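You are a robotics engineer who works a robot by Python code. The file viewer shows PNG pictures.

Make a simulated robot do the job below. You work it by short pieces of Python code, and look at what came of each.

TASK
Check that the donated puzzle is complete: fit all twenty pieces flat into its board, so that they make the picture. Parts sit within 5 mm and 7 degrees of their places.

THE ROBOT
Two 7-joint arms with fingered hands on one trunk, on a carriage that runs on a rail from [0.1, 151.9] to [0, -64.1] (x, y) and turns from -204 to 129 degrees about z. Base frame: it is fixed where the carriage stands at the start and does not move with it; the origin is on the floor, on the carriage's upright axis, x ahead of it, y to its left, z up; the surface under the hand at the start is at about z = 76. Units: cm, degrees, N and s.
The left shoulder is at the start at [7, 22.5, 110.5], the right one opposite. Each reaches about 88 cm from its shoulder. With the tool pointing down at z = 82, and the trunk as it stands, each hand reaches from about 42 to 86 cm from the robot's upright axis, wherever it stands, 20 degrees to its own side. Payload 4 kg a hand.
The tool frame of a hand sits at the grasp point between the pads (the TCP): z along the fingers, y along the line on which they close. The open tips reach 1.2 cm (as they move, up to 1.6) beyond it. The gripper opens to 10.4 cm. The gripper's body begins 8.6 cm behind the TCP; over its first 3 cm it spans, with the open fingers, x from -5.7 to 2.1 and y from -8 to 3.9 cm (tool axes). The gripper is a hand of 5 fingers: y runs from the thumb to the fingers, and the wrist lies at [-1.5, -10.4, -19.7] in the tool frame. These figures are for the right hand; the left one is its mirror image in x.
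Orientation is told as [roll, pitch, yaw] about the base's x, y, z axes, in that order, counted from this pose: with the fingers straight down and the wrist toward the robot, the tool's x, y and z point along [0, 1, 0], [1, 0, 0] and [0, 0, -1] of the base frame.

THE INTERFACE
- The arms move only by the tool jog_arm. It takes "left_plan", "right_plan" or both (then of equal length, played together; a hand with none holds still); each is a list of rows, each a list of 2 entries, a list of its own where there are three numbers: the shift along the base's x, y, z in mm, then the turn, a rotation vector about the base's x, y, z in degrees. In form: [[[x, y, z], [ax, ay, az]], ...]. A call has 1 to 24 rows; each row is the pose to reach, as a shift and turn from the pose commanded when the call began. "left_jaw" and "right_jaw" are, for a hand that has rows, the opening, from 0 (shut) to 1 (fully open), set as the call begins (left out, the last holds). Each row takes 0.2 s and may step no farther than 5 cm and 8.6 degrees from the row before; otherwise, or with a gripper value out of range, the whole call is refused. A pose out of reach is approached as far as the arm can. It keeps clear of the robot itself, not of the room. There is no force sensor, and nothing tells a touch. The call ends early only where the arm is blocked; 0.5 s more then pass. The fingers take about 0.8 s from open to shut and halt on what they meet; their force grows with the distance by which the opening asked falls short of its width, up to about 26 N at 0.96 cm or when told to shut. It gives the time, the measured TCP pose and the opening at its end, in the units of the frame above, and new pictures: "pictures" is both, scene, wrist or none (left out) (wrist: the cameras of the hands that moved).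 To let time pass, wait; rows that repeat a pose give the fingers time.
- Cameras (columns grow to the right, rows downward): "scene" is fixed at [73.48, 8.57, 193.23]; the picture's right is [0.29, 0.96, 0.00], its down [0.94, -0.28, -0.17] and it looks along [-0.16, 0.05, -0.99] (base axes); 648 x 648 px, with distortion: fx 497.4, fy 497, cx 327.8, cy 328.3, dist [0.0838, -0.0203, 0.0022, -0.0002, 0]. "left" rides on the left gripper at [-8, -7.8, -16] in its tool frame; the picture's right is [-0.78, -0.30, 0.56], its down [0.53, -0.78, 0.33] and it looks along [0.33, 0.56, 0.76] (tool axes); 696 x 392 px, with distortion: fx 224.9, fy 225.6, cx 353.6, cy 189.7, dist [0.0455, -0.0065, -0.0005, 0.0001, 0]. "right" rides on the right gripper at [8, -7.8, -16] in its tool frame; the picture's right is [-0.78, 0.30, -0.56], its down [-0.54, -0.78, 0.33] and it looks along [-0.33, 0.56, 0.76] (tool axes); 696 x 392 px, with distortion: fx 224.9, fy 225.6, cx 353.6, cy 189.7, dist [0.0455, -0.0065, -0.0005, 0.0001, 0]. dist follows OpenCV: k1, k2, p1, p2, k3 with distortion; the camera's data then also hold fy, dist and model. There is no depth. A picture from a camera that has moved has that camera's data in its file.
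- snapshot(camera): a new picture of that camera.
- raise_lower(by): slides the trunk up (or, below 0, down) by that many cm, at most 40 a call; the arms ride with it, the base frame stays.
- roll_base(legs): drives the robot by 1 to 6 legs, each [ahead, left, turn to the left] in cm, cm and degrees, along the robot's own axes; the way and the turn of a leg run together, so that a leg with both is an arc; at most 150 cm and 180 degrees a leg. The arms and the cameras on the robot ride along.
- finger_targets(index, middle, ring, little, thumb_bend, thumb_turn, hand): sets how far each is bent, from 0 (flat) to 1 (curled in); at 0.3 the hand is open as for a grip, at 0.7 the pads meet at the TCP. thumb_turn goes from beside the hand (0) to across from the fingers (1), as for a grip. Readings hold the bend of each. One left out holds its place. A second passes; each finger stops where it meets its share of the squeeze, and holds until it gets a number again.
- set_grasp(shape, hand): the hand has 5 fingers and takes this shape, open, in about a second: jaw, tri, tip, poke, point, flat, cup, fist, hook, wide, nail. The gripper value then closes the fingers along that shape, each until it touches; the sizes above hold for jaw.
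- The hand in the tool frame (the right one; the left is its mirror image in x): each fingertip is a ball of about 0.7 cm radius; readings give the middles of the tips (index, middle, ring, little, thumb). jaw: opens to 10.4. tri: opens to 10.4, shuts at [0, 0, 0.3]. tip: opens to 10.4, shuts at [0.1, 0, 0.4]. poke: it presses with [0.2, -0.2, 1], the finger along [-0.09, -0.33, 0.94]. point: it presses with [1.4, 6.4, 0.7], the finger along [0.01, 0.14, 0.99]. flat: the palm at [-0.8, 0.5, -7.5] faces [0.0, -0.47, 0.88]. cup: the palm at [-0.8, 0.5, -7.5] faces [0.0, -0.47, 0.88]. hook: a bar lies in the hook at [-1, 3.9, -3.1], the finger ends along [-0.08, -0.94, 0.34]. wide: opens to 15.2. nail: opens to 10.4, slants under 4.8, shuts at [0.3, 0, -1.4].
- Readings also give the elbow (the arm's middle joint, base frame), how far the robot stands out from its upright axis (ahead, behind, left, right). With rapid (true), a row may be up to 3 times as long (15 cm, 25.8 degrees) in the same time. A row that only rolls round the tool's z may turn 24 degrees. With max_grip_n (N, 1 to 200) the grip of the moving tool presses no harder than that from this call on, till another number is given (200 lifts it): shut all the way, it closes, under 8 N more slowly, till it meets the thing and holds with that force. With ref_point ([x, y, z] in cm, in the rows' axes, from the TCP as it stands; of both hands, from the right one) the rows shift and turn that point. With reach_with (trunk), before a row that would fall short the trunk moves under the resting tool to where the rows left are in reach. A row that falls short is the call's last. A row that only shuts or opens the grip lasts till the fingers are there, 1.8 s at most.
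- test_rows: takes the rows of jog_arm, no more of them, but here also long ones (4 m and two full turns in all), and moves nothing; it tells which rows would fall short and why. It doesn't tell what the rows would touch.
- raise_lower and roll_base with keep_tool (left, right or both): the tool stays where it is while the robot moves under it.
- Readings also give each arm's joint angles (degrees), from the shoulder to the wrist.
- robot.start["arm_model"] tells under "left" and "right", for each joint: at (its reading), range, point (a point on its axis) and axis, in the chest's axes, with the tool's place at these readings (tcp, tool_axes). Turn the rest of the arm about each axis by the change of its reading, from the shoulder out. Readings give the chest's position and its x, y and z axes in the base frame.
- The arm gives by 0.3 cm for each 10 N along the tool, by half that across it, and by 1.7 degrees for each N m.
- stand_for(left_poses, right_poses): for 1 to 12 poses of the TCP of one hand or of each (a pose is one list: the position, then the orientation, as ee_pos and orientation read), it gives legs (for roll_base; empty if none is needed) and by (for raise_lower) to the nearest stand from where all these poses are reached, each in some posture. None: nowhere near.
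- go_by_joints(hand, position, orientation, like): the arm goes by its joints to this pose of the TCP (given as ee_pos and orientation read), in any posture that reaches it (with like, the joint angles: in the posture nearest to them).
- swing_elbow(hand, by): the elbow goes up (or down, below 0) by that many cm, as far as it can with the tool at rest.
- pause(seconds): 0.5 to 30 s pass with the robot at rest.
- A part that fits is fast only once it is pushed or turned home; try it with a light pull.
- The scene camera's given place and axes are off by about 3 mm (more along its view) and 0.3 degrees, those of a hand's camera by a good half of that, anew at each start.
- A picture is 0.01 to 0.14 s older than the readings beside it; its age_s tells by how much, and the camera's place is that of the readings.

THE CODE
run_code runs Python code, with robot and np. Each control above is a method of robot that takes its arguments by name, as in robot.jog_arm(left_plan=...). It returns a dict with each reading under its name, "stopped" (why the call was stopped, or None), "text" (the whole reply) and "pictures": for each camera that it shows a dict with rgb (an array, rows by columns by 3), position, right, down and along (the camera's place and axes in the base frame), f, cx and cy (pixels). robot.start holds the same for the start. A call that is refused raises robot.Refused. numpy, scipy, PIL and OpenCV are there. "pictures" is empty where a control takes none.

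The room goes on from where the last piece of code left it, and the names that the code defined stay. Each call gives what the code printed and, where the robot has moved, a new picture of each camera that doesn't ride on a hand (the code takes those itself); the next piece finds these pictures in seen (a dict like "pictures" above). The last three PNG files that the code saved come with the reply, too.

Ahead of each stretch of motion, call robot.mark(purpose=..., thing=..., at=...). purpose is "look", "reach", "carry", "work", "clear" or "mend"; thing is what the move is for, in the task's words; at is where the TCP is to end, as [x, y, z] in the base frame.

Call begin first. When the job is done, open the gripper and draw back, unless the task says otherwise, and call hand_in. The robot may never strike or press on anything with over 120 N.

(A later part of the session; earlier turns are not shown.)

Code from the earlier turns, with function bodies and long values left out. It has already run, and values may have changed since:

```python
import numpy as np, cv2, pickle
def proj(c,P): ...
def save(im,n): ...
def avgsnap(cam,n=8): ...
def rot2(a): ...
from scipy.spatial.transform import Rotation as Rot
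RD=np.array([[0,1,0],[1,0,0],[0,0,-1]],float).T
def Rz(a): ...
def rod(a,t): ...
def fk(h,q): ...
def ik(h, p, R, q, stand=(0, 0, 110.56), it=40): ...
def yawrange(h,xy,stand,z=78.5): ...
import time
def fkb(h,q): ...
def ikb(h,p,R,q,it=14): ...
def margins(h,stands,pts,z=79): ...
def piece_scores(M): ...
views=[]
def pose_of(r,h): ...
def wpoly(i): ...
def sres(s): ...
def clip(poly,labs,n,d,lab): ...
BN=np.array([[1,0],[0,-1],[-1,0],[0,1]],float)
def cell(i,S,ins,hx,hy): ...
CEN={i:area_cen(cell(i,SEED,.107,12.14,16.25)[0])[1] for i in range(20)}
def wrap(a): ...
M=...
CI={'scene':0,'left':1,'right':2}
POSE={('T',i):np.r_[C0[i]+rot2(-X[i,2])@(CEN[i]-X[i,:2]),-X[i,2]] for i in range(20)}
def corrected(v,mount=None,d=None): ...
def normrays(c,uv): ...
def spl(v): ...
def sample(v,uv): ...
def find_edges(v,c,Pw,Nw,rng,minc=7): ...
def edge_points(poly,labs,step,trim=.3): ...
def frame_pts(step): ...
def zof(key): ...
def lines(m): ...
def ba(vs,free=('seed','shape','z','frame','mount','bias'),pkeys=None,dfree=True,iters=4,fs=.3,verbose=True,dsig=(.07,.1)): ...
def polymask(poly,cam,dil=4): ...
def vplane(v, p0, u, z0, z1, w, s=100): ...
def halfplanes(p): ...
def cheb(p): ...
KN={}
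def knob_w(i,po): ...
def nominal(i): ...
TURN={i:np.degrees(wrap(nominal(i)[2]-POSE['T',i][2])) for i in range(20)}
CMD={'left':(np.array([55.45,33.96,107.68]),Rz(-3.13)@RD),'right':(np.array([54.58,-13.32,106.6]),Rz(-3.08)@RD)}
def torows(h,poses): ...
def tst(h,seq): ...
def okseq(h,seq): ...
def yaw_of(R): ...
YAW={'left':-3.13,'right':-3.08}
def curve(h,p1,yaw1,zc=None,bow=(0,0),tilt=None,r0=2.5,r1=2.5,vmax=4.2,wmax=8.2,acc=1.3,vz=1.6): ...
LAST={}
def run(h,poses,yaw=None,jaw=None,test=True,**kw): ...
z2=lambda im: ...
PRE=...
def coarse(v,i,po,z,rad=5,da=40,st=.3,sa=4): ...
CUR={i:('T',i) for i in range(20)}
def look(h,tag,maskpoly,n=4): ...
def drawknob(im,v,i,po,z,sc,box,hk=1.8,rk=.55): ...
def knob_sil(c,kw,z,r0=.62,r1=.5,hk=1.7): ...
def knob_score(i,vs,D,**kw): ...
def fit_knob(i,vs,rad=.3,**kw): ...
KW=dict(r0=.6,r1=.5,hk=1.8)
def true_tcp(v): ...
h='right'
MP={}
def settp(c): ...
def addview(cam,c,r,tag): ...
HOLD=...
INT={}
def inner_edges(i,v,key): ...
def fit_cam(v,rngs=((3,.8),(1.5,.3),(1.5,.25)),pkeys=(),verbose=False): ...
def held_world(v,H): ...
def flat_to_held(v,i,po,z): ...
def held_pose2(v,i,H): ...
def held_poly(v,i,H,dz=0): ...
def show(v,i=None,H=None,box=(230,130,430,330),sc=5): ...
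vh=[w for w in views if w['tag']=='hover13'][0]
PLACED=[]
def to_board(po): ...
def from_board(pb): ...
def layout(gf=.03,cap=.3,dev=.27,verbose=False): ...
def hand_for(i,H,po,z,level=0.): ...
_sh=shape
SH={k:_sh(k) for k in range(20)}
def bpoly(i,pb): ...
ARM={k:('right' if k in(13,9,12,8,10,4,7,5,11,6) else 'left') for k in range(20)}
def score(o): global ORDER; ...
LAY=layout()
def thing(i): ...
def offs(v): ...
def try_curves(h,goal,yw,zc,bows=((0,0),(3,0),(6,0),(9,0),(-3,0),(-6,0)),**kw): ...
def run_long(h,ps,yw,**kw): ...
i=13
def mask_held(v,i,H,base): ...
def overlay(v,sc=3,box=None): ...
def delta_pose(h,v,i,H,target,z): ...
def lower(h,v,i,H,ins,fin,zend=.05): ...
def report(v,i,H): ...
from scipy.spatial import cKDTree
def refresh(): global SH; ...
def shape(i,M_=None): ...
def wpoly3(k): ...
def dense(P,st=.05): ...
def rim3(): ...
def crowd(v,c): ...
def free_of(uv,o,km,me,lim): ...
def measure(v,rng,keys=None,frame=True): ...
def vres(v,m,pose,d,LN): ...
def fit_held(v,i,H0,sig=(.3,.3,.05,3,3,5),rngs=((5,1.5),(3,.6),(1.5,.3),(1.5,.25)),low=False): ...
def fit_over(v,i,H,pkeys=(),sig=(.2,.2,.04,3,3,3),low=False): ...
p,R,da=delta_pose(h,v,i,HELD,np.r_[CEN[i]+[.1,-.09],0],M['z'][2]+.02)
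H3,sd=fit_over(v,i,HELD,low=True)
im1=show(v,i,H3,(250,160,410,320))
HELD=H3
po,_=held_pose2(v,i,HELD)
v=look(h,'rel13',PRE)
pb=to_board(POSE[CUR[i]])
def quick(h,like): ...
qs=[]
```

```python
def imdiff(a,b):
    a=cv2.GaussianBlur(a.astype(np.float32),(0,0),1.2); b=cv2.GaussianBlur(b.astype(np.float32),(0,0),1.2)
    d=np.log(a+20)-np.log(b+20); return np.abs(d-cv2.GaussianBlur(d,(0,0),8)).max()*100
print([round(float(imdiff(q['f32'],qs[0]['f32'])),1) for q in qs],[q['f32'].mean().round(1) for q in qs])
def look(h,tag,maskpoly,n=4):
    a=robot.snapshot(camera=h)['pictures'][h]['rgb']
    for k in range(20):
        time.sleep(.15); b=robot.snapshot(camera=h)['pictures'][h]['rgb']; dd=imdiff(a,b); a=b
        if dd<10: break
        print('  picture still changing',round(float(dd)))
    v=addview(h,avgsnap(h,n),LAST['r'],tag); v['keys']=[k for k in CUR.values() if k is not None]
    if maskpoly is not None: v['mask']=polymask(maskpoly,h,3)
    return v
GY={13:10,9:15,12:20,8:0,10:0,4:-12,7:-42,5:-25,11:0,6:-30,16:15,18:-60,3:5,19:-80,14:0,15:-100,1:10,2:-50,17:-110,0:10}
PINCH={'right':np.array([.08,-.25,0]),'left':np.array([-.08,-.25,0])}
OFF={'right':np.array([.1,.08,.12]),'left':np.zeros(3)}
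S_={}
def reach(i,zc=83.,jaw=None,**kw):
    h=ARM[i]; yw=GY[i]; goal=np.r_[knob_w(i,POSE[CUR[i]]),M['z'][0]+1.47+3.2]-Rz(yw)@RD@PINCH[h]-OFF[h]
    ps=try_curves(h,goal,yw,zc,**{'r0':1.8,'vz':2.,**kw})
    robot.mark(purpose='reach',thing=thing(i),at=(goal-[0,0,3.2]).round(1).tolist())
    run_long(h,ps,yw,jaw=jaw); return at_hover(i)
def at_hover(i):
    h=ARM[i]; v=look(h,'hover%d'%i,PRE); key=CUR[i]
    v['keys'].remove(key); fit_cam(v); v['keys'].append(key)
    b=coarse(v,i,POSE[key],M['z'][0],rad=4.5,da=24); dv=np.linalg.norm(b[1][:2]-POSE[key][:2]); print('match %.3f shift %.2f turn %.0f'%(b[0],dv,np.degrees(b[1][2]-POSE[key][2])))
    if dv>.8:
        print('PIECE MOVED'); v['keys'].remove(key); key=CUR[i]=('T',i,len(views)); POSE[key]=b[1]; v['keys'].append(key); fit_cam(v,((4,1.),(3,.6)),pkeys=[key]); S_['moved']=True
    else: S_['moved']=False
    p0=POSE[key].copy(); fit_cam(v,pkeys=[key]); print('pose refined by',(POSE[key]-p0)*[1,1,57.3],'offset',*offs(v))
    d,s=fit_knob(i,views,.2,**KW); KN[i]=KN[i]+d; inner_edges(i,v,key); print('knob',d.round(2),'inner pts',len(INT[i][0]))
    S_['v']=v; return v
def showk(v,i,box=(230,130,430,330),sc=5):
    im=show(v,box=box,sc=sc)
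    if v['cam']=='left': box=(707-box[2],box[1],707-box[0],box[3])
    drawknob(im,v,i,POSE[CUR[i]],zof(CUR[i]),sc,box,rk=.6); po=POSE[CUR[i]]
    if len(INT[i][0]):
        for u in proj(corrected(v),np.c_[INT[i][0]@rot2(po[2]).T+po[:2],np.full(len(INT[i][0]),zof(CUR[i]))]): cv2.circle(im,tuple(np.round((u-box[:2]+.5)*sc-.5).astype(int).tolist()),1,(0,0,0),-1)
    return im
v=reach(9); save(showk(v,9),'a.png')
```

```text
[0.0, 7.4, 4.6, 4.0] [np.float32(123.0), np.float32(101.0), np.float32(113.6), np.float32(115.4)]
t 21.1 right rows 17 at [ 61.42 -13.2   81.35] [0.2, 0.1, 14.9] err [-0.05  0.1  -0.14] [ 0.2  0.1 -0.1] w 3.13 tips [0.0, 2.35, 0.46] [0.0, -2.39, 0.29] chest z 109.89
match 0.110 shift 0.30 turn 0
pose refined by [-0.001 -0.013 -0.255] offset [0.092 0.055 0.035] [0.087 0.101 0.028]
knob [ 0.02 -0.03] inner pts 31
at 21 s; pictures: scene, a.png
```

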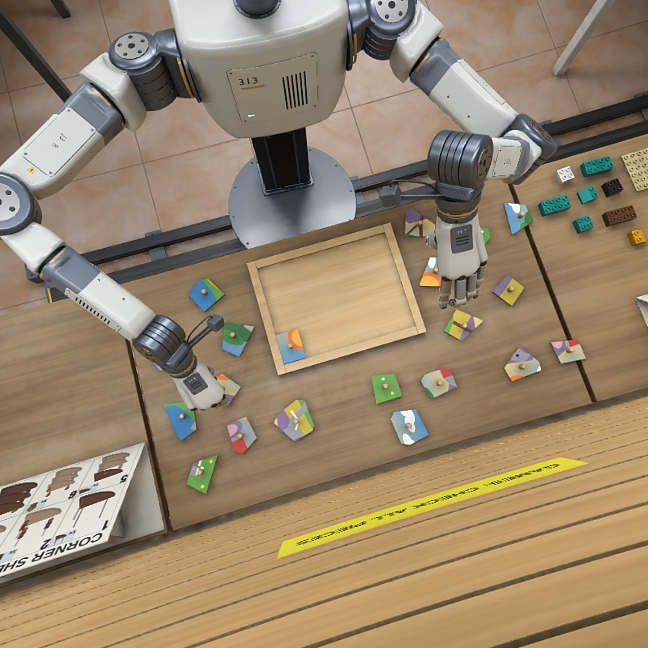

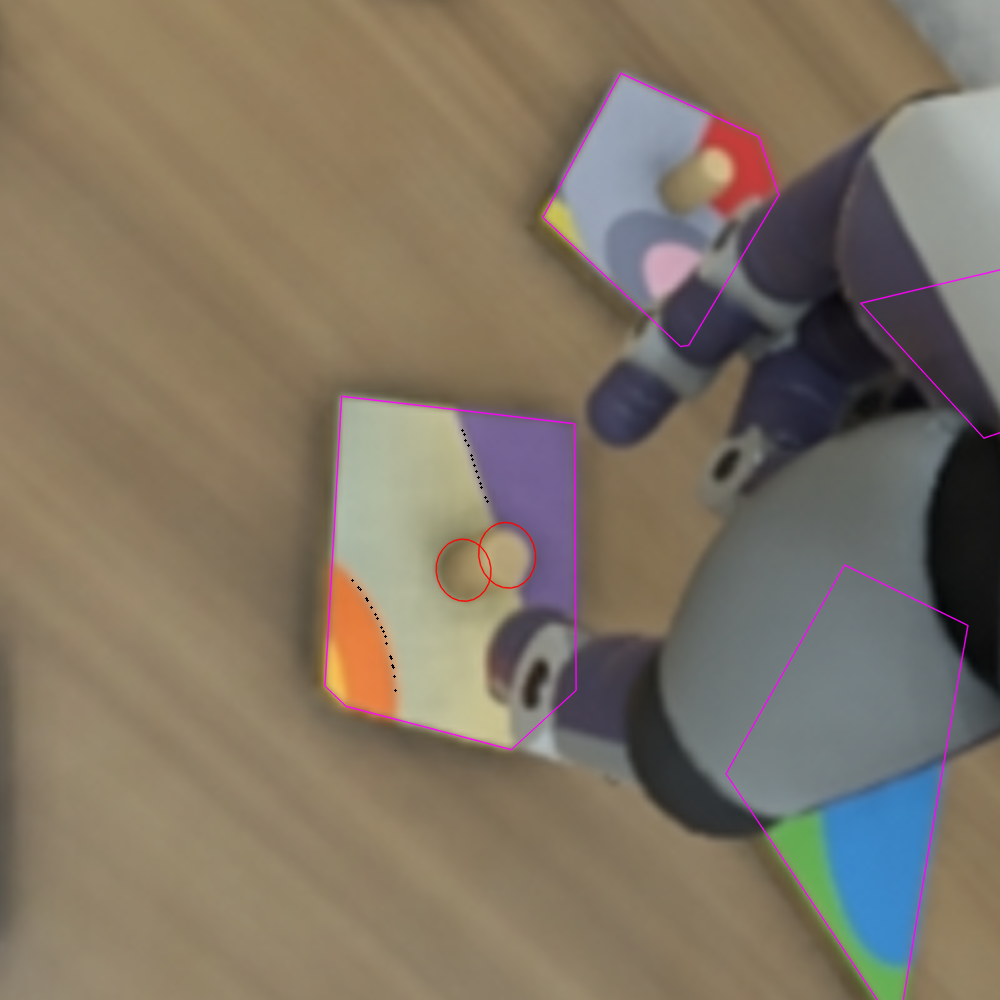

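```python
_inner1=inner_edges
def inner_edges(i,v,key):
    _inner1(i,v,key); P,N=INT[i]; cand=[]
    for w in views:
        ks=[k for k in w['keys'] if k[1]==i and k[0]=='T']
        if w is v or w['cam']=='scene' or not ks or w.get('mask') is None or 'd' not in w: continue
        c=corrected(w); p=np.r_[POSE[ks[0]][:2],M['z'][0]]; u=proj(c,p)
        if not(20<u[0]<676 and 20<u[1]<372): continue
        J=np.stack([(proj(c,p+.01*e)-u)/.01 for e in np.eye(3)[:2]]); cand.append((np.linalg.svd(J)[1][1],w,ks[0]))
    for res_,w,k in sorted(cand,key=lambda t:-t[0])[:3]:
        if res_<4.2: break
        _inner1(i,w,k); P2,N2=INT[i]
        if len(P2):
            ok=np.linalg.norm(P2-KN[i],axis=1)>1.1
            if len(P): ok&=cKDTree(P).query(P2)[0]>.25
            P=np.vstack([P,P2[ok]]); N=np.vstack([N,N2[ok]])
    INT[i]=(P,N)
def grip(i):
    h=ARM[i]; v=S_['v']; key=CUR[i]; tp,tR=true_tcp(v); o,_=offs(v); OFF[h]=.5*OFF[h]+.5*o
    goal=np.r_[knob_w(i,POSE[key]),M['z'][0]+1.5]-tR@PINCH[h]-o; p0=CMD[h][0]
    robot.mark(purpose='mend' if S_.get('moved') else 'reach',thing=thing(i),at=goal.round(1).tolist())
    if np.linalg.norm(goal[:2]-p0[:2])>1: ps=curve(h,goal,YAW[h],zc=p0[2],r1=1.2)
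    else: ps=[(np.r_[p0[:2]+(goal-p0)[:2]*a,p0[2]+(goal-p0)[2]*b],CMD[h][1]) for a,b in((.6,.25),(1,.62),(1,.9),(1,1))]
    run(h,ps,test=len(ps)>4)
    v=look(h,'down%d'%i,PRE); v['keys'].remove(key); fit_cam(v); v['keys'].append(key)
    b=coarse(v,i,POSE[key],M['z'][0],rad=3,da=12); dv=np.linalg.norm(b[1][:2]-POSE[key][:2])
    if dv>.8: save(show(v),'a.png'); raise RuntimeError('piece moved %s'%(b,))
    fit_cam(v); H0=flat_to_held(v,i,POSE[key],M['z'][0]); print('knob in tool',H0[0].round(2))
    if abs(H0[0][0]-PINCH[h][0])>.28: raise RuntimeError('off line')
    run(h,[CMD[h]],jaw=0,max_grip_n=8,test=False)
    CUR[i]=None; v=look(h,'grip%d'%i,HOLD); H0=(np.r_[H0[0][0],PINCH[h][1]-.03,H0[0][2]],H0[1])
    H,_=fit_over(v,i,H0,sig=(.3,.3,.03,1.5,1.5,5)); S_['v']=v; S_['H']=H
    w=LAST['r'][h+'_gripper_width']
    if not .5<w<1.4: raise RuntimeError('grip width %s'%w)
    return v,H
def carry(i,zc=84.2,**kw):
    global LAY
    h=ARM[i]; LAY=layout(cap=.33); goal,yw=hand_for(i,S_['H'],from_board(np.r_[CEN[i]+LAY[i][1],0]),M['z'][2]+1.3); goal=goal-OFF[h]
    yw=yw+360*round((YAW[h]+TURN[i]-yw)/360); print('plan',LAY[i],'least room later %.2f'%min(l[2] for l in LAY.values()))
    ps=try_curves(h,goal,yw,zc,**kw)
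    robot.mark(purpose='carry',thing=thing(i),at=(goal-[0,0,1.3]).round(1).tolist())
    run_long(h,ps,yw); return at_slot(i)
def board_report():
    print('board:',' '.join('%d(%.2f,%.2f,%.1f)'%(k,*(to_board(POSE[CUR[k]])[:2]-CEN[k]),np.degrees(to_board(POSE[CUR[k]])[2])) for k in PLACED))
def at_slot(i):
    h=ARM[i]; v=look(h,'over%d'%i,HOLD); H,sd=fit_over(v,i,S_['H']); print('cam sd',sd[0].round(3),'offset',*offs(v)); report(v,i,H); S_['v']=v; S_['H']=H; return v,H
inner_edges(13,vh,('T',13,1)); inner_edges(9,v,CUR[9]); print(len(INT[13][0]),len(INT[9][0]))
v,H=grip(9); im1=show(v,9,H)
v,H=carry(9); save(np.hstack([im1,show(v,9,H)]),'a.png')
```

```text
59 64
t 22.2 right rows 4 at [ 61.48 -13.15  78.27] [0.2, 0.1, 14.8] err [ 0.    0.1  -0.13] [ 0.2  0.1 -0.2] w 3.13 tips [0.0, 2.35, 0.46] [0.0, -2.39, 0.29] chest z 109.9
knob in tool [ 0.03 -0.2   1.43]
t 23.9 right rows 1 at [ 61.47 -13.16  78.3 ] [0.2, 0.1, 14.8] err [-0.01  0.09 -0.1 ] [ 0.2  0.1 -0.2] w 0.95 tips [0.15, 1.05, 0.43] [0.07, -1.05, 0.3] chest z 109.9
held: change [-0.06  0.31 -0.01  0.77  0.    0.61] sd [0.02 0.01 0.03 0.57 0.68 0.36] n 87 mad 0.11 in tool [-0.03  0.03  1.42] tilt [0.7 0.2] z 76.98
plan (array([ 0.152, -0.12 ]), array([-0.143,  0.18 ]), np.float64(0.33)) least room later 0.22
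Traceback (most recent call last):
  File "code36", line 50, in <module>
    v,H=carry(9); save(np.hstack([im1,show(v,9,H)]),'a.png')
        ~~~~~^^^
  File "code36", line 43, in carry
    run_long(h,ps,yw); return at_slot(i)
    ~~~~~~~~^^^^^^^^^
  File "code29", line 15, in run_long
    raise RuntimeError('too long %d'%len(ps))
RuntimeError: too long 26
at 24 s; pictures: scene
```

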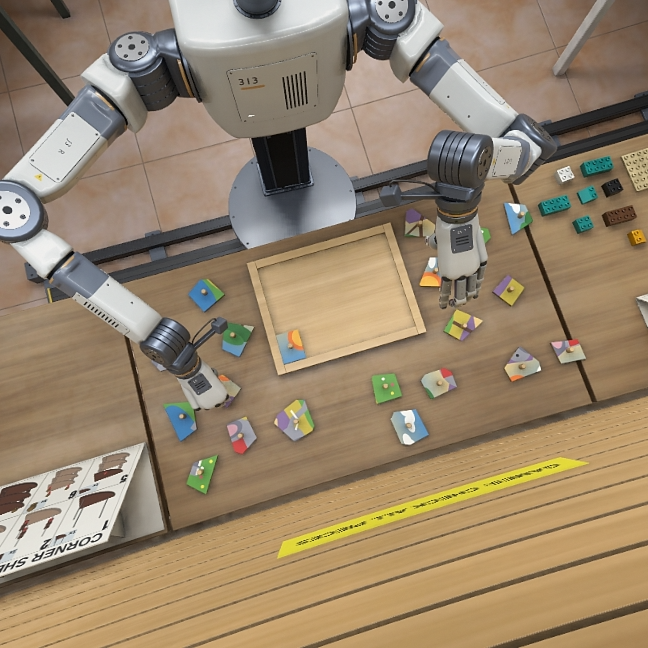

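```python
PINCH={'right':np.array([.08,-.12,0]),'left':np.array([-.08,-.12,0])}
def try_curves(h,goal,yw,zc,bows=((0,0),(3,0),(6,0),(9,0),(-3,0),(-6,0)),**kw):
    for bw in bows:
        for ex in({},dict(wmax=8.5,acc=1.8,vz=2.2),dict(wmax=8.55,acc=2.6,vz=3.,vmax=4.6),dict(wmax=8.55,acc=4,vz=4,vmax=4.8)):
            ps=curve(h,goal,yw,zc=zc,bow=bw,**{**kw,**ex})
            if len(ps)<=24: break
        t=robot.test_rows(**{h+'_plan':torows(h,ps)})
        if 'every row is in reach' in t['text']:
            if bw!=(0,0): print('bow',bw)
            return ps
    raise RuntimeError(t['text'])
v,H=carry(9); save(np.hstack([im1,show(v,9,H)]),'a.png')
```

```text
plan (array([ 0.152, -0.12 ]), array([-0.143,  0.18 ]), np.float64(0.33)) least room later 0.22
t 28.7 right rows 22 at [50.06  5.5  80.73] [0.2, 0.0, -114.4] err [0.04 0.13 0.15] [-0.1 -0.2 -0.1] w 0.8 tips [0.05, 1.1, 0.39] [0.07, -1.05, 0.3] chest z 109.34
held: change [-0.01 -0.03  0.02  1.82  0.29  0.21] sd [0.02 0.02 0.04 0.53 0.92 0.34] n 89 mad 0.18 in tool [-0.04 -0.01  1.44] tilt [-1.3 -2.1] z 79.27
cam sd [0.005 0.006 0.01  0.031 0.033 0.017] offset [0.07  0.172 0.13 ] [-0.148 -0.069 -0.015]
piece 9 rel nominal [-0.162  0.315] turn -0.21 above floor 1.33
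at 29 s; pictures: scene, a.png
```

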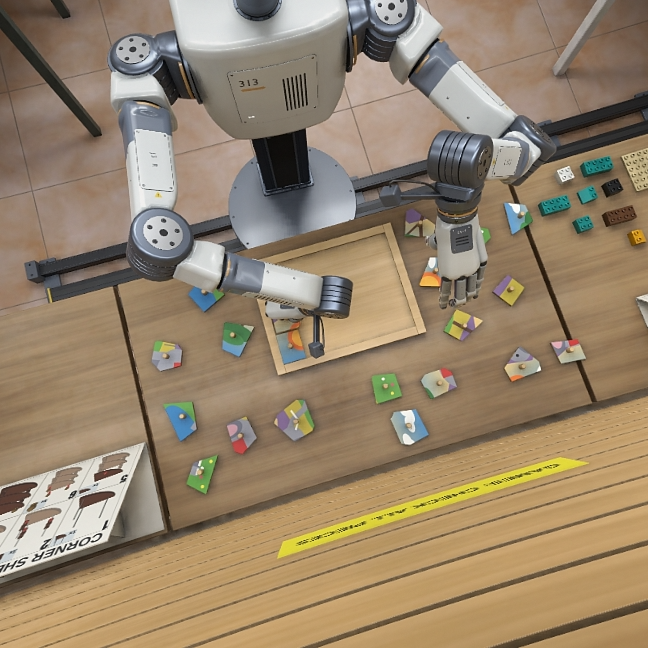

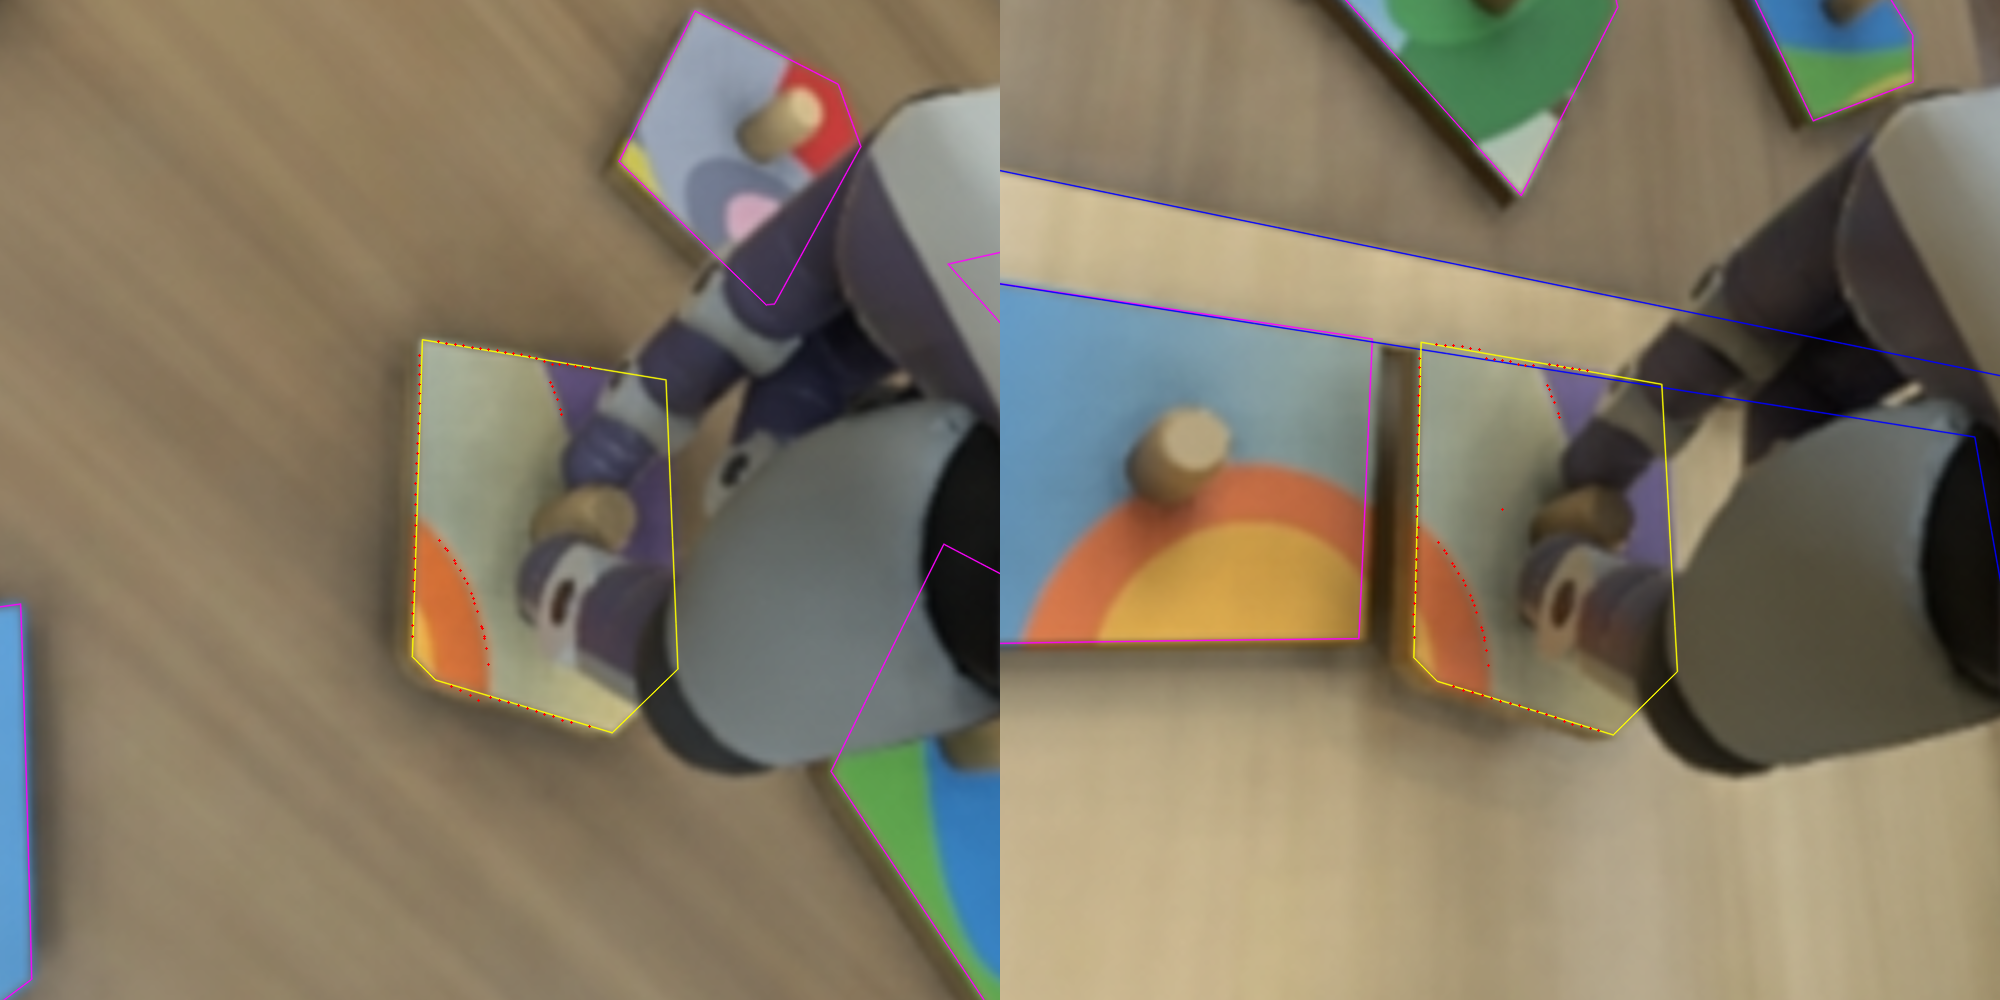

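```python
PRI={}
def ba(vs,free=('seed','shape','z','frame','mount','bias'),pkeys=None,dfree=True,iters=4,fs=.3,verbose=True,dsig=(.07,.1)):
    if pkeys is None: pkeys=sorted({e['key'] for v in vs for e in v['meas'] if e['key']!='F'})
    sig={'seed':.3,'shape':.3,'z':1.,'frame':1.,'mount':np.array([[.3]*6,[.18]*6,[.18]*6]).ravel(),'bias':.2}
    sl={};n=0
    for f in free: sl[f]=slice(n,n+M[f].size); n+=M[f].size
    for k in pkeys: sl[k]=slice(n,n+3); n+=3
    hv=[a for a,v in enumerate(vs) if v['cam']!='scene' and dfree]
    for a in hv: sl[a]=slice(n,n+6); n+=6
    x=np.zeros(n); pw=np.zeros(n); pm=np.zeros(n)
    for f in free: x[sl[f]]=M[f].ravel(); pw[sl[f]]=1/sig[f]; pm[sl[f]]=0 if f in('mount','bias') else M[f].ravel()
    for k in pkeys:
        x[sl[k]]=pm[sl[k]]=POSE[k]; pw[sl[k]]=1
        if k in PRI: pm[sl[k]]=from_board(PRI[k][0]); pm[sl[k].stop-1]=POSE[k][2]+wrap(pm[sl[k]][2]-POSE[k][2]); pw[sl[k]]=1/PRI[k][1]
    for a in hv: x[sl[a]]=vs[a].get('d',np.zeros(6)); pw[sl[a]]=1/np.repeat(dsig,3)
    def un(x):
        m=dict(M); m.update({f:x[sl[f]].reshape(M[f].shape) for f in free}); p=dict(POSE); p.update({k:x[sl[k]].copy() for k in pkeys}); return m,p
    LN0=lines(M); ns=sl['seed'].stop if 'seed' in free else 0; ns=max(ns,sl['shape'].stop if 'shape' in free else 0)
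    for it in range(iters):
        H=np.diag(pw**2); g=pw**2*(x-pm); rr=[]; m0,p0=un(x); LN0=lines(m0)
        for a,v in enumerate(vs):
            dv=lambda x:x[sl[a]] if a in hv else v.get('d',np.zeros(6))
            r=vres(v,m0,p0,dv(x),LN0); rr.append(r)
            if not len(r): continue
            cols=[];Jc=[]
            for f in free:
                ii=np.arange(n)[sl[f]]
                if f in('mount','bias'): ii=ii.reshape(3,-1)[CI[v['cam']]]
                cols+=list(ii)
            if a in hv: cols+=list(np.arange(n)[sl[a]])
            for cc in cols:
                y=x.copy(); y[cc]+=1e-4; m=dict(M); m.update({f:y[sl[f]].reshape(M[f].shape) for f in free})
                Jc.append((vres(v,m,p0,dv(y),lines(m) if cc<ns else LN0)-r)/1e-4)
            own=np.concatenate([np.full(len(e['k']),pkeys.index(e['key']) if e['key'] in pkeys else -1) for e in v['meas']])
            if (own>=0).any():
                for q in range(3):
                    p=dict(p0); p.update({k:p0[k]+1e-4*np.eye(3)[q] for k in pkeys}); dr=(vres(v,m0,p,dv(x),LN0)-r)/1e-4
                    for u in np.unique(own[own>=0]): cols.append(sl[pkeys[u]].start+q); Jc.append(dr*(own==u))
            if not cols: continue
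            J=np.stack(Jc,1); w=1/(1+(r/fs)**2)/.6**2*v.get('w',1)
            H[np.ix_(cols,cols)]+=J.T@(J*w[:,None]); g[cols]+=J.T@(w*r)
        x-=np.linalg.solve(H,g)
    m,p=un(x); M.update(m); POSE.update(p)
    for a in hv: vs[a]['d']=x[sl[a]]
    if ns: refresh()
    sd=np.sqrt(np.diag(np.linalg.inv(H)))
    if verbose: print('mad px',[round(float(1.48*np.median(np.abs(r))),2) if len(r) else None for r in rr])
    return {k:sd[s] for k,s in sl.items()}
def arm_points(r,h):
    p,R,ax,pt=fk(h,r[h+'_joint angles']); Rc=np.array(r['chest axes']).T; w=lambda q:q@Rc.T+np.array(r['chest position'])
    return w(pt[1]),w(pt[3]),w(pt[5]),w(p),w(p+R@MP[h]),w(p+R@np.array([1.5 if h=='left' else -1.5,0,-7]))
def arm_mask(c,r,hands=('left','right')):
    m=np.zeros(c['rgb'].shape[:2],np.uint8)
    for h in hands:
        s,e,w,t,cam,palm=arm_points(r,h)
        for a,b,rad in((s,e,7),(e,w,6.5),(w,palm,6.5),(palm,t,4.5 if r[h+'_shape']=='tip' else 8),(w,cam,3.5)):
            for q in np.linspace(a,b,12):
                u=proj(c,q); dd=(q-c['position'])@c['along']
                if u[0]>-5e3 and dd>3: cv2.circle(m,(int(u[0]),int(u[1])),int(rad*c['f']/dd*(1+((u[0]-c['cx'])**2+(u[1]-c['cy'])**2)/c['f']**2)**.5),1,-1)
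    return m
def scene(tag):
    c=addview('scene',avgsnap('scene',4),LAST['r'],tag); c['keys']=[k for k in CUR.values() if k]; c['mask']=arm_mask(c,LAST['r']); return c
SD={}
def update_board(free=()):
    ks=[CUR[k] for k in PLACED]
    if not ks: return
    vs=[w for w in views if ks[-1] in w['keys']]
    for rng,fs in((2,.4),(1.5,.25)):
        for w in vs: measure(w,rng)
        sd=ba(vs,free=free,pkeys=ks,fs=fs,verbose=False,dsig=(.12,.15),iters=3)
    for k in PLACED: SD[k]=sd[CUR[k]]
    board_report()
def new_epoch(i,po):
    ep=len(views); near=set(SH[i][1])
    for k in PLACED:
        old=POSE[CUR[k]]; CUR[k]=('B',k,ep); POSE[CUR[k]]=old.copy(); s=np.array([.06,.06,.012]) if k in near else np.array([.02,.02,.004])
        PRI[CUR[k]]=(to_board(old),np.hypot(s,SD.get(k,0)))
    CUR[i]=('B',i,ep); POSE[CUR[i]]=po; PRI[CUR[i]]=(to_board(po),np.array([.08,.08,.02]))
    if i not in PLACED: PLACED.append(i)
update_board()
sd=ba(views,free=('z','mount','bias','frame')); print(M['z'],sd['z'],M['frame'],M['mount'],M['bias']); board_report()
H,_=fit_over(v,9,H); report(v,9,H); S_['H']=H; LAY=layout(cap=.33); print(LAY[9]); save(show(v,9,H),'a.png')
```

```text
board: 13(-0.00,-0.08,-0.1)
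mad px [0.12, 0.1, 0.12, 0.11, 0.1, 0.12, 0.12, 0.13, 0.12, 0.14, 0.13, 0.13, 0.13, 0.15, 0.16, 0.16, 0.17]
[76.906 77.68  77.913] [0.12  0.121 0.121] [48.094 17.92  -0.    12.101 16.108 14.04  18.037] [[ 0.514  0.202  0.325 -0.126 -0.248 -0.088]
 [-0.247 -0.093 -0.106 -0.083 -0.033 -0.074]
 [ 0.003 -0.078  0.191  0.049  0.079 -0.026]] [[-0.052  0.001 -0.079 -0.099]
 [ 0.021  0.078 -0.025  0.015]
 [ 0.118  0.232  0.029  0.098]]
board: 13(0.00,-0.09,-0.1)
held: change [-0.04  0.03  0.02  0.15  0.    0.08] sd [0.02 0.02 0.04 0.53 0.92 0.33] n 89 mad 0.17 in tool [-0.08  0.02  1.46] tilt [-1.4 -2.2] z 79.24
piece 9 rel nominal [-0.158  0.3  ] turn -0.25 above floor 1.33
(array([ 0.072, -0.12 ]), array([-0.223,  0.18 ]), np.float64(0.33))
at 29 s; pictures: a.png
```

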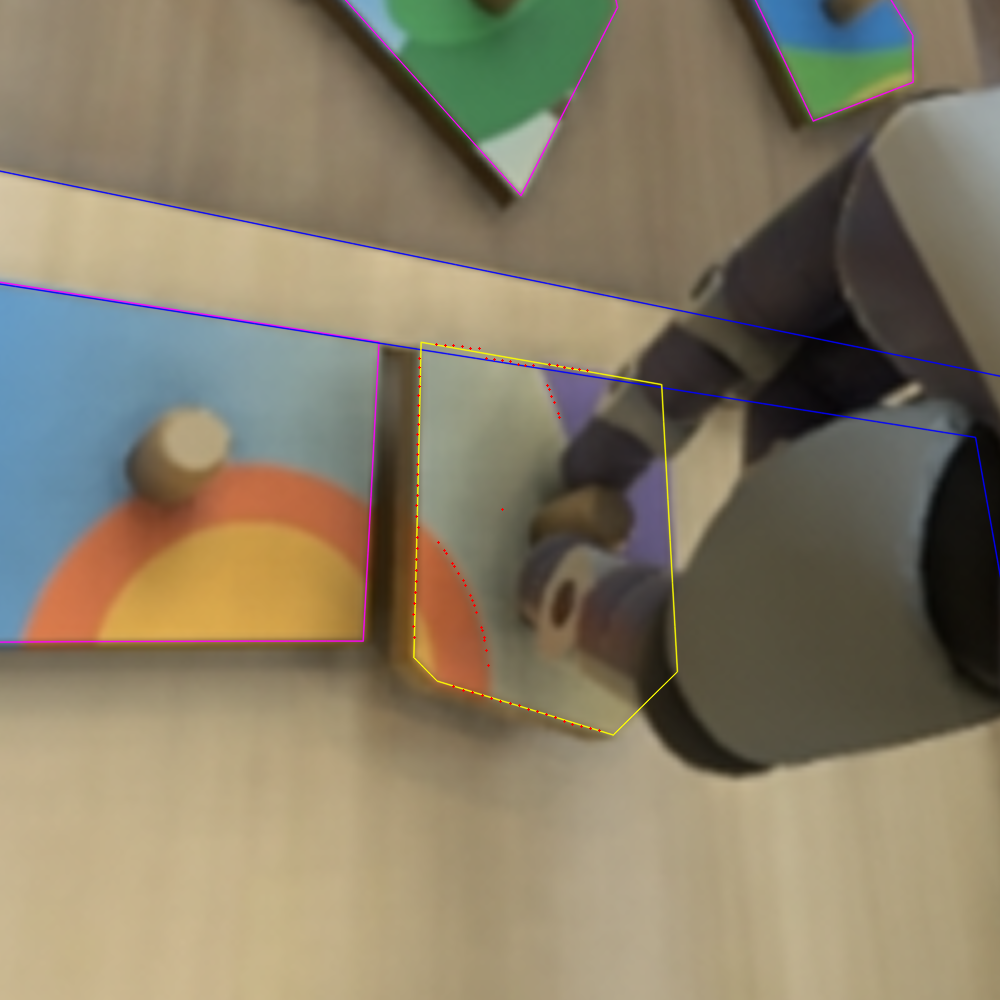

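```python
def delta_pose(h,v,i,H,target,z,level=0.):
    po,z0=held_pose2(v,i,H); w=from_board(target); da=np.degrees(wrap(w[2]-po[2])); tp,_=true_tcp(v); k0,R=held_world(v,H)
    n=R[:,2]; D=Rz(da)@Rot.from_rotvec(level*np.cross(n,[0,0,1.])).as_matrix()
    tp1=np.r_[knob_w(i,w),z]+D@(tp-k0); return CMD[h][0]+tp1-tp,D@CMD[h][1],da
def lower(h,v,i,H,ins,fin,zend=.04,turn=0.):
    zb=M['z'][2]; T=lambda d:np.r_[CEN[i]+d,np.radians(turn)]; _,z0=held_pose2(v,i,H); ins=np.array(ins); fin=np.array(fin)
    seq=[(ins,z0-.12),(ins,zb+.85),(ins,zb+.45),(ins,zb+.2)]
    if np.linalg.norm(fin-ins)>.1: seq+=[((ins+fin)/2,zb+.16),(fin,zb+.12)]
    seq+=[(fin,zb+zend)]
    ps=[delta_pose(h,v,i,H,T(d),z,.7) for d,z in seq]
    return run(h,[p[:2] for p in ps],YAW[h]+ps[-1][2],test=False)
def at_floor(i):
    h=ARM[i]; v=look(h,'in%d'%i,HOLD); H,sd=fit_over(v,i,S_['H'],low=True); pb=report(v,i,H); print('  if it kept its pose in the hand:',end=' '); report(v,i,S_['H']); print('  offset',*offs(v))
    S_['v']=v; S_['H']=H; return v,H,pb
def put(i,fin=None,ins=None,turn=0.):
    h=ARM[i]; fin=LAY[i][0] if fin is None else np.array(fin); ins=LAY[i][1] if ins is None else ins
    lower(h,S_['v'],i,S_['H'],ins,fin,turn=turn); return at_floor(i)
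def nudge(i,fin,turn=0.,z=.03):
    h=ARM[i]; p,R,da=delta_pose(h,S_['v'],i,S_['H'],np.r_[CEN[i]+fin,np.radians(turn)],M['z'][2]+z); run(h,[(p,R)],YAW[h]+da,test=False); return at_floor(i)
def release(i,jaw=.3):
    h=ARM[i]; po,_=held_pose2(S_['v'],i,S_['H'])
    robot.mark(purpose='clear',thing=thing(i),at=CMD[h][0].round(1).tolist())
    run(h,[CMD[h]],jaw=jaw,test=False); new_epoch(i,po)
    v=look(h,'rel%d'%i,PRE); fit_cam(v); update_board(); S_['v']=v; return v
v,H,pb=put(9,fin=(.17,-.11)); save(show(v,9,H),'a.png')
```

```text
t 30.4 right rows 7 at [50.33  5.05 79.27] [-0.2, -1.8, -114.3] err [-0.04  0.05 -0.02] [-0.  -0.  -0.3] w 0.8 tips [0.05, 1.1, 0.39] [0.07, -1.05, 0.3] chest z 109.34
held: change [ 0.01  0.   -0.   -1.13 -0.46  0.04] sd [0.03 0.02 0.04 0.7  1.29 0.51] n 41 mad 0.06 in tool [-0.07  0.02  1.45] tilt [ 0.4 -0.1] z 77.90
piece 9 rel nominal [ 0.079 -0.087] turn -0.23 above floor -0.01
  if it kept its pose in the hand: piece 9 rel nominal [ 0.075 -0.081] turn -0.18 above floor -0.01
  offset [0.07  0.169 0.067] [ 0.084 -0.106 -0.161]
at 30 s; pictures: scene, a.png
```

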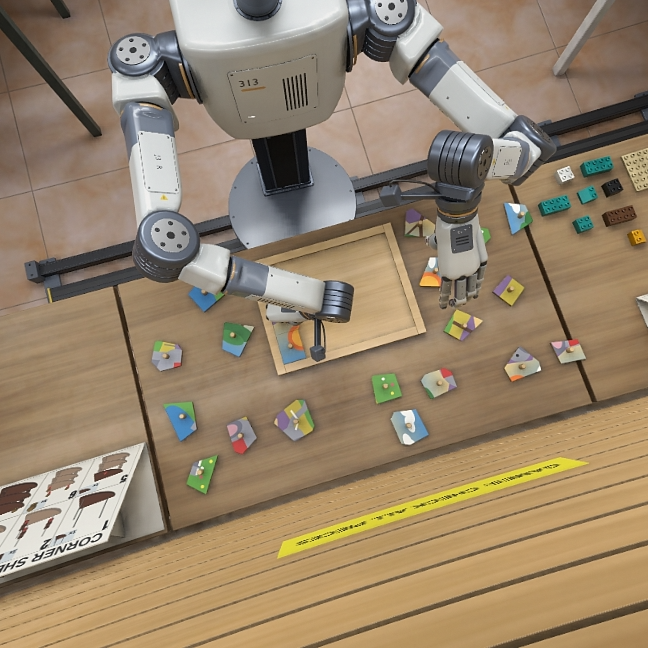

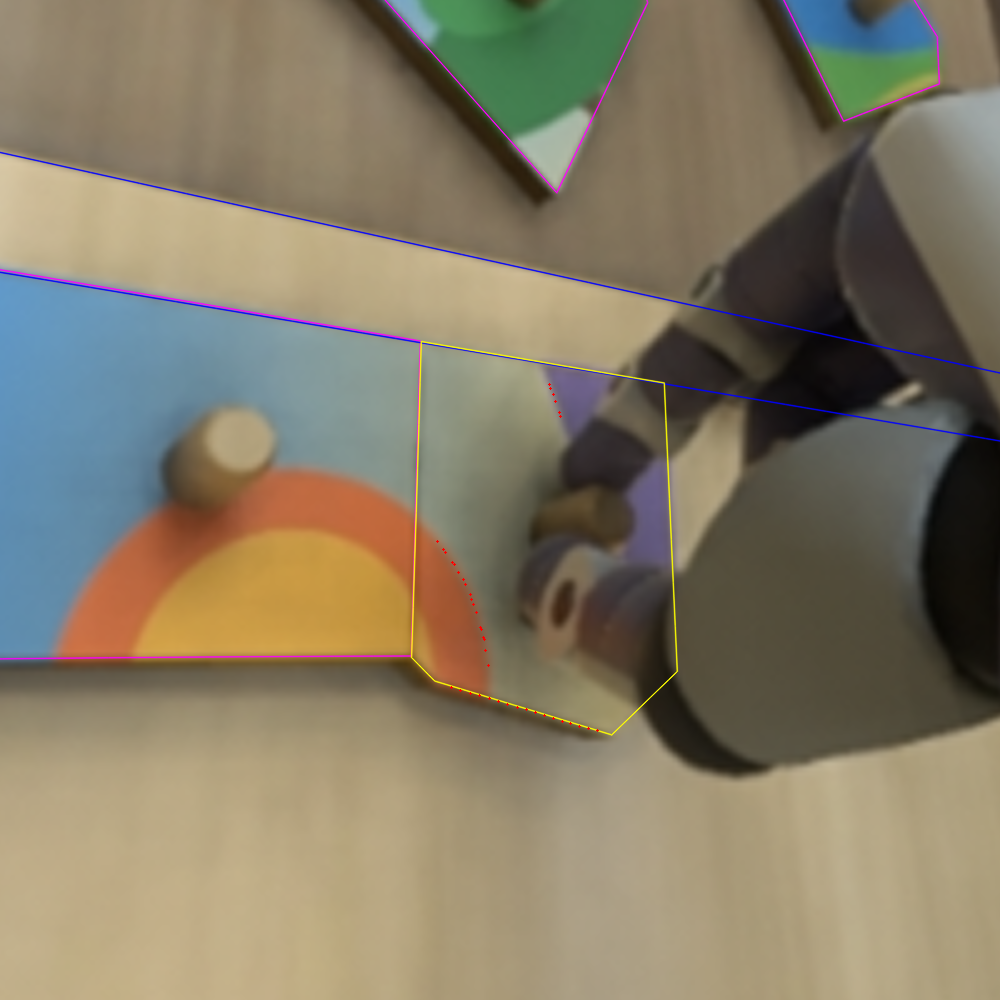

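```python
def loosen(i):
    ep=len(views); near=set(SH[i][1])
    for k in PLACED:
        old=POSE[CUR[k]]; CUR[k]=('B',k,ep); POSE[CUR[k]]=old.copy(); s=np.array([.08,.08,.012]) if k in near else np.array([.03,.03,.005])
        PRI[CUR[k]]=(to_board(old),np.hypot(s,SD.get(k,0)))
def at_floor(i):
    h=ARM[i]; loosen(i); v=look(h,'in%d'%i,HOLD); pk=[CUR[k] for k in PLACED]
    base=polymask(HOLD,h,3); v['mask']=mask_held(v,i,S_['H'],base); fit_cam(v,pkeys=pk); v['mask']=base
    H=fit_held(v,i,S_['H'],(.1,.1,.04,1.5,1.5,1.5),((2,.5),(1.5,.3),(1.5,.25)),True); v['mask']=mask_held(v,i,H,base)
    sd=fit_cam(v,((1.5,.3),(1.5,.25)),pkeys=pk)
    for k in PLACED: SD[k]=sd[CUR[k]]
    pb=report(v,i,H); print('  if it kept its pose in the hand:',end=' '); report(v,i,S_['H']); print('  offset',*offs(v),'cam sd',sd[0][:3]); board_report()
    S_['v']=v; S_['H']=H; return v,H,pb
v,H,pb=nudge(9,(.21,-.11)); im1=show(v,9,H)
v=release(9); save(np.hstack([im1,show(v)]),'a.png')
```

```text
t 30.9 right rows 1 at [50.43  5.15 79.16] [-0.3, -1.7, -113.7] err [-0.07  0.18 -0.17] [0.1 0.  0.1] w 0.74 tips [0.05, 1.1, 0.39] [0.07, -1.05, 0.3] chest z 109.34
held: change [ 0.01 -0.01  0.   -0.26 -0.05  0.56] sd [0.03 0.02 0.04 0.7  1.29 0.52] n 41 mad 0.05 in tool [-0.06  0.01  1.45] tilt [0.6 0.1] z 77.92
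piece 9 rel nominal [ 0.157 -0.096] turn -0.30 above floor 0.01
  if it kept its pose in the hand: piece 9 rel nominal [ 0.149 -0.099] turn 0.27 above floor 0.01
  offset [0.008 0.181 0.047] [ 0.071 -0.055  0.107] cam sd [0.005 0.008 0.01 ]
board: 13(0.05,-0.07,-0.4)
t 32.4 right rows 1 at [50.48  5.13 79.15] [-0.2, -1.7, -113.7] err [-0.02  0.16 -0.18] [ 0.1 -0.1  0.1] w 3.1 tips [0.03, 2.28, 0.42] [-0.08, -2.48, 0.34] chest z 109.34
board: 13(0.06,-0.07,-0.4) 9(0.14,-0.06,-0.6)
at 32 s; pictures: scene, a.png
```

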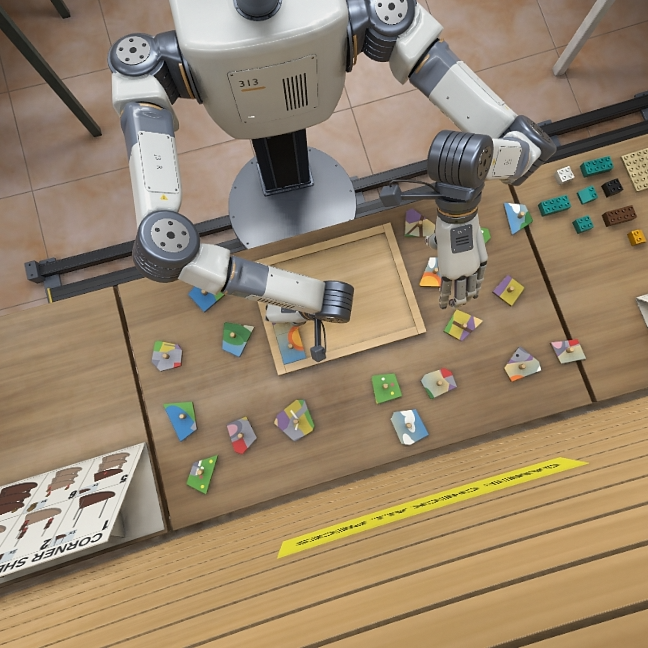

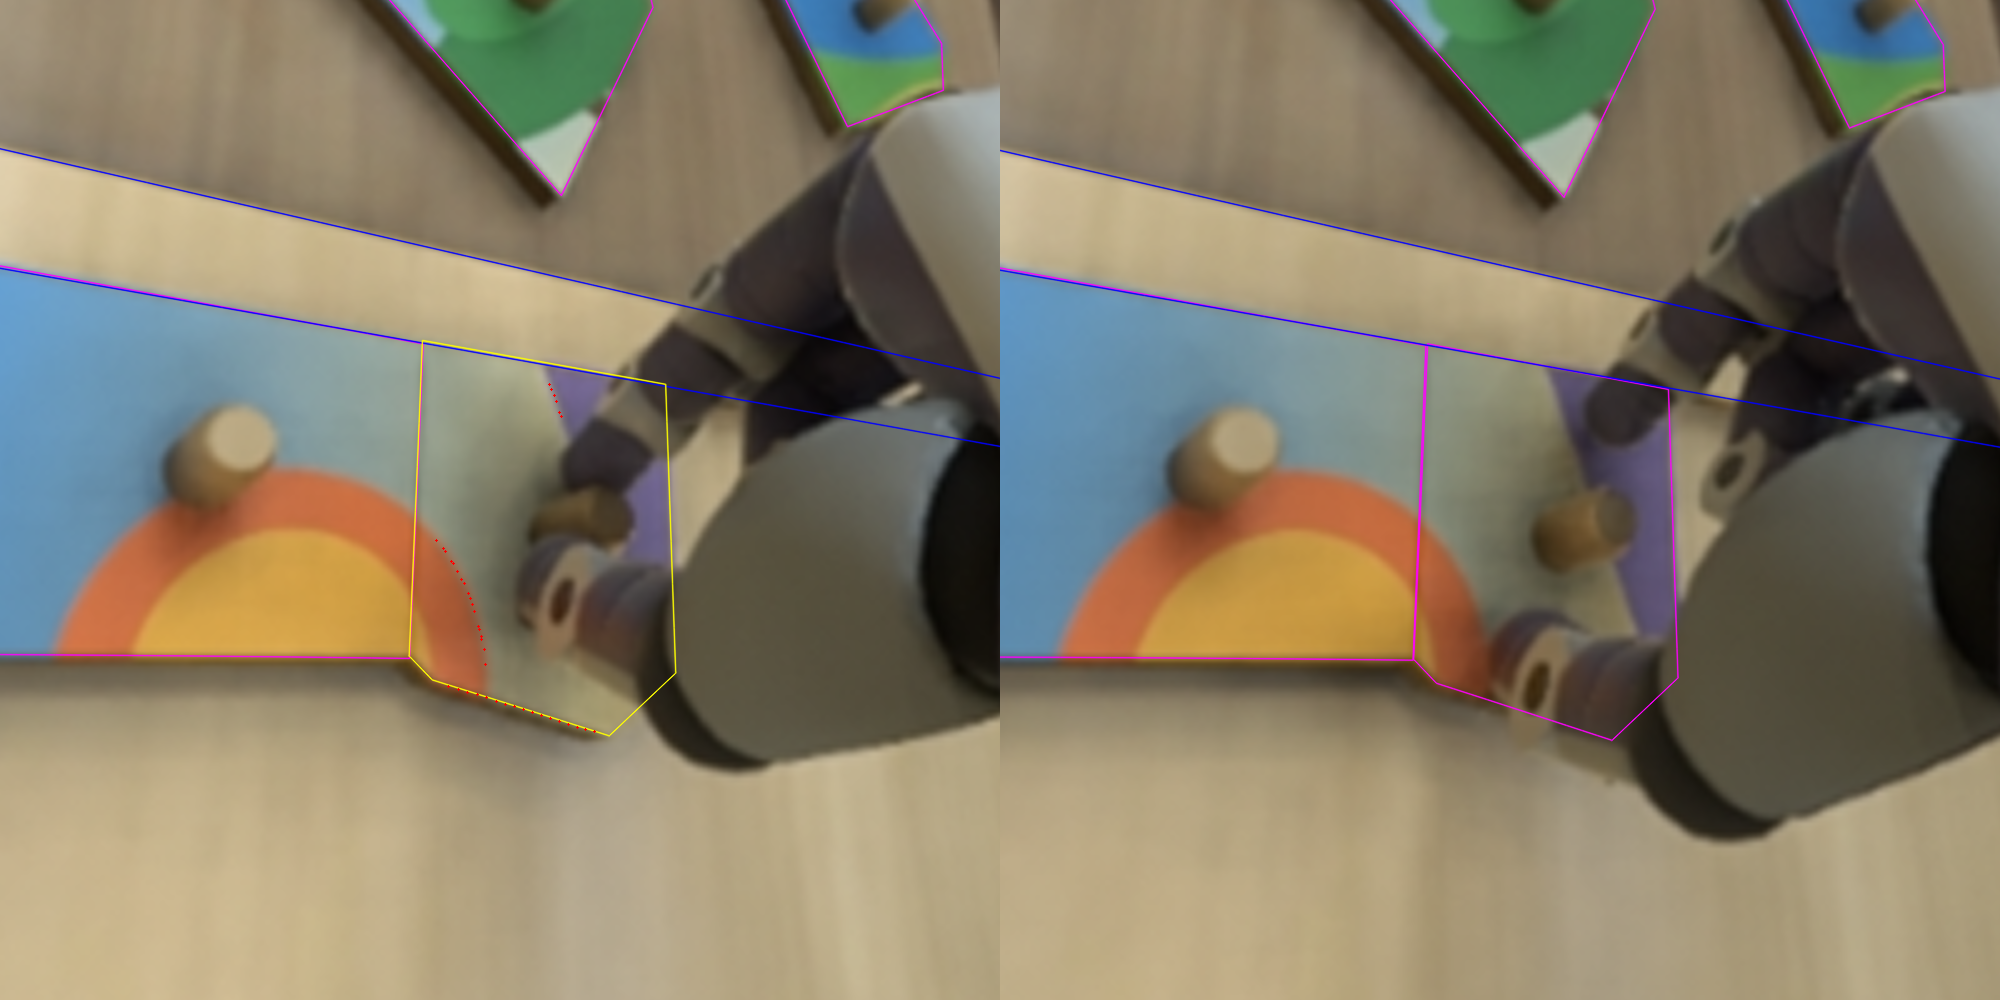

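```python
def finish_hover(i):
    global LAY
    update_board(); v=S_['v']; H,sd=fit_over(v,i,S_['H'],sig=(.1,.1,.03,1.5,1.5,2)); S_['H']=H; report(v,i,H); LAY=layout(cap=.33)
    print('plan: final',LAY[i][0].round(2),'insert',LAY[i][1].round(2),'room %.2f'%LAY[i][2],'| later',{k:round(float(l[2]),2) for k,l in LAY.items() if l[2]<.3})
    return v,H
def fetch(i,**kw):
    v=reach(i,**kw); im0=showk(v,i,(250,150,410,310),4); scene('s%d'%i); update_board()
    if S_['moved']: save(im0,'a.png'); print('stopping: piece had moved'); return
    fetch2(i,im0)
def fetch2(i,im0=None):
    v,H=grip(i); im1=show(v,i,H,(250,150,410,310),4)
    carry(i); v,H=finish_hover(i)
    save(np.hstack([np.vstack([im1 if im0 is None else im0,im1]),show(v,i,H,(170,70,490,390),4)]),'a.png')
fetch(12)
```

```text
t 37.2 right rows 22 at [ 38.34 -11.67  81.53] [-0.2, 0.1, 20.2] err [ 0.15 -0.06  0.03] [-0.2  0.   0.2] w 3.1 tips [0.03, 2.28, 0.42] [-0.08, -2.48, 0.34] chest z 109.53
match 0.143 shift 0.30 turn 0
pose refined by [ 0.005 -0.013  0.025] offset [ 0.165 -0.018  0.048] [-0.195  0.002  0.087]
knob [-0.03 -0.  ] inner pts 38
board: 13(0.06,-0.07,-0.4) 9(0.15,-0.07,-0.7)
t 38.3 right rows 4 at [ 38.27 -11.55  78.44] [-0.2, 0.1, 20.0] err [0.13 0.01 0.08] [-0.2  0.   0. ] w 3.1 tips [0.03, 2.28, 0.42] [-0.08, -2.48, 0.34] chest z 109.53
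knob in tool [ 0.04 -0.15  1.59]
t 40.0 right rows 1 at [ 38.27 -11.55  78.46] [-0.2, 0.1, 20.0] err [0.13 0.01 0.1 ] [-0.2  0.   0. ] w 0.65 tips [0.11, 1.06, 0.32] [0.09, -1.25, 0.33] chest z 109.53
held: change [-0.04  0.08 -0.01 -0.23  0.03 -5.28] sd [0.01 0.01 0.03 0.51 0.76 0.29] n 107 mad 0.08 in tool [ 0.   -0.07  1.58] tilt [-0.2 -0.1] z 76.92
plan (array([-0.12 , -0.028]), array([0.18, 0.18]), np.float64(0.33)) least room later 0.21
bow (3, 0)
t 44.7 right rows 21 at [39.3   5.54 80.72] [0.0, 0.2, -101.3] err [-0.03  0.19 -0.01] [ 0.2 -0.   0.2] w 0.59 tips [0.11, 1.06, 0.32] [0.0, -1.16, 0.3] chest z 109.82
held: change [ 0.07 -0.01  0.    2.88  0.91  2.73] sd [0.02 0.01 0.04 0.51 0.73 0.3 ] n 109 mad 0.11 in tool [ 0.07 -0.09  1.59] tilt [-1.6 -2.4] z 79.21
cam sd [0.009 0.009 0.013 0.033 0.075 0.032] offset [0.072 0.133 0.061] [0.157 0.035 0.19 ]
piece 12 rel nominal [0.165 0.308] turn -2.55 above floor 1.29
board: 13(0.06,-0.07,-0.4) 9(0.15,-0.08,-0.6)
held: change [ 0.   -0.   -0.    0.12  0.08  0.07] sd [0.01 0.01 0.03 0.45 0.66 0.28] n 109 mad 0.11 in tool [ 0.07 -0.09  1.59] tilt [-1.7 -2.5] z 79.20
piece 12 rel nominal [0.165 0.303] turn -2.61 above floor 1.29
plan: final [-0.12 -0.02] insert [0.18 0.18] room 0.33 | later {14: 0.23, 15: 0.23, 0: 0.23, 5: 0.22, 11: 0.22, 6: 0.22}
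at 45 s; pictures: scene, a.png
```

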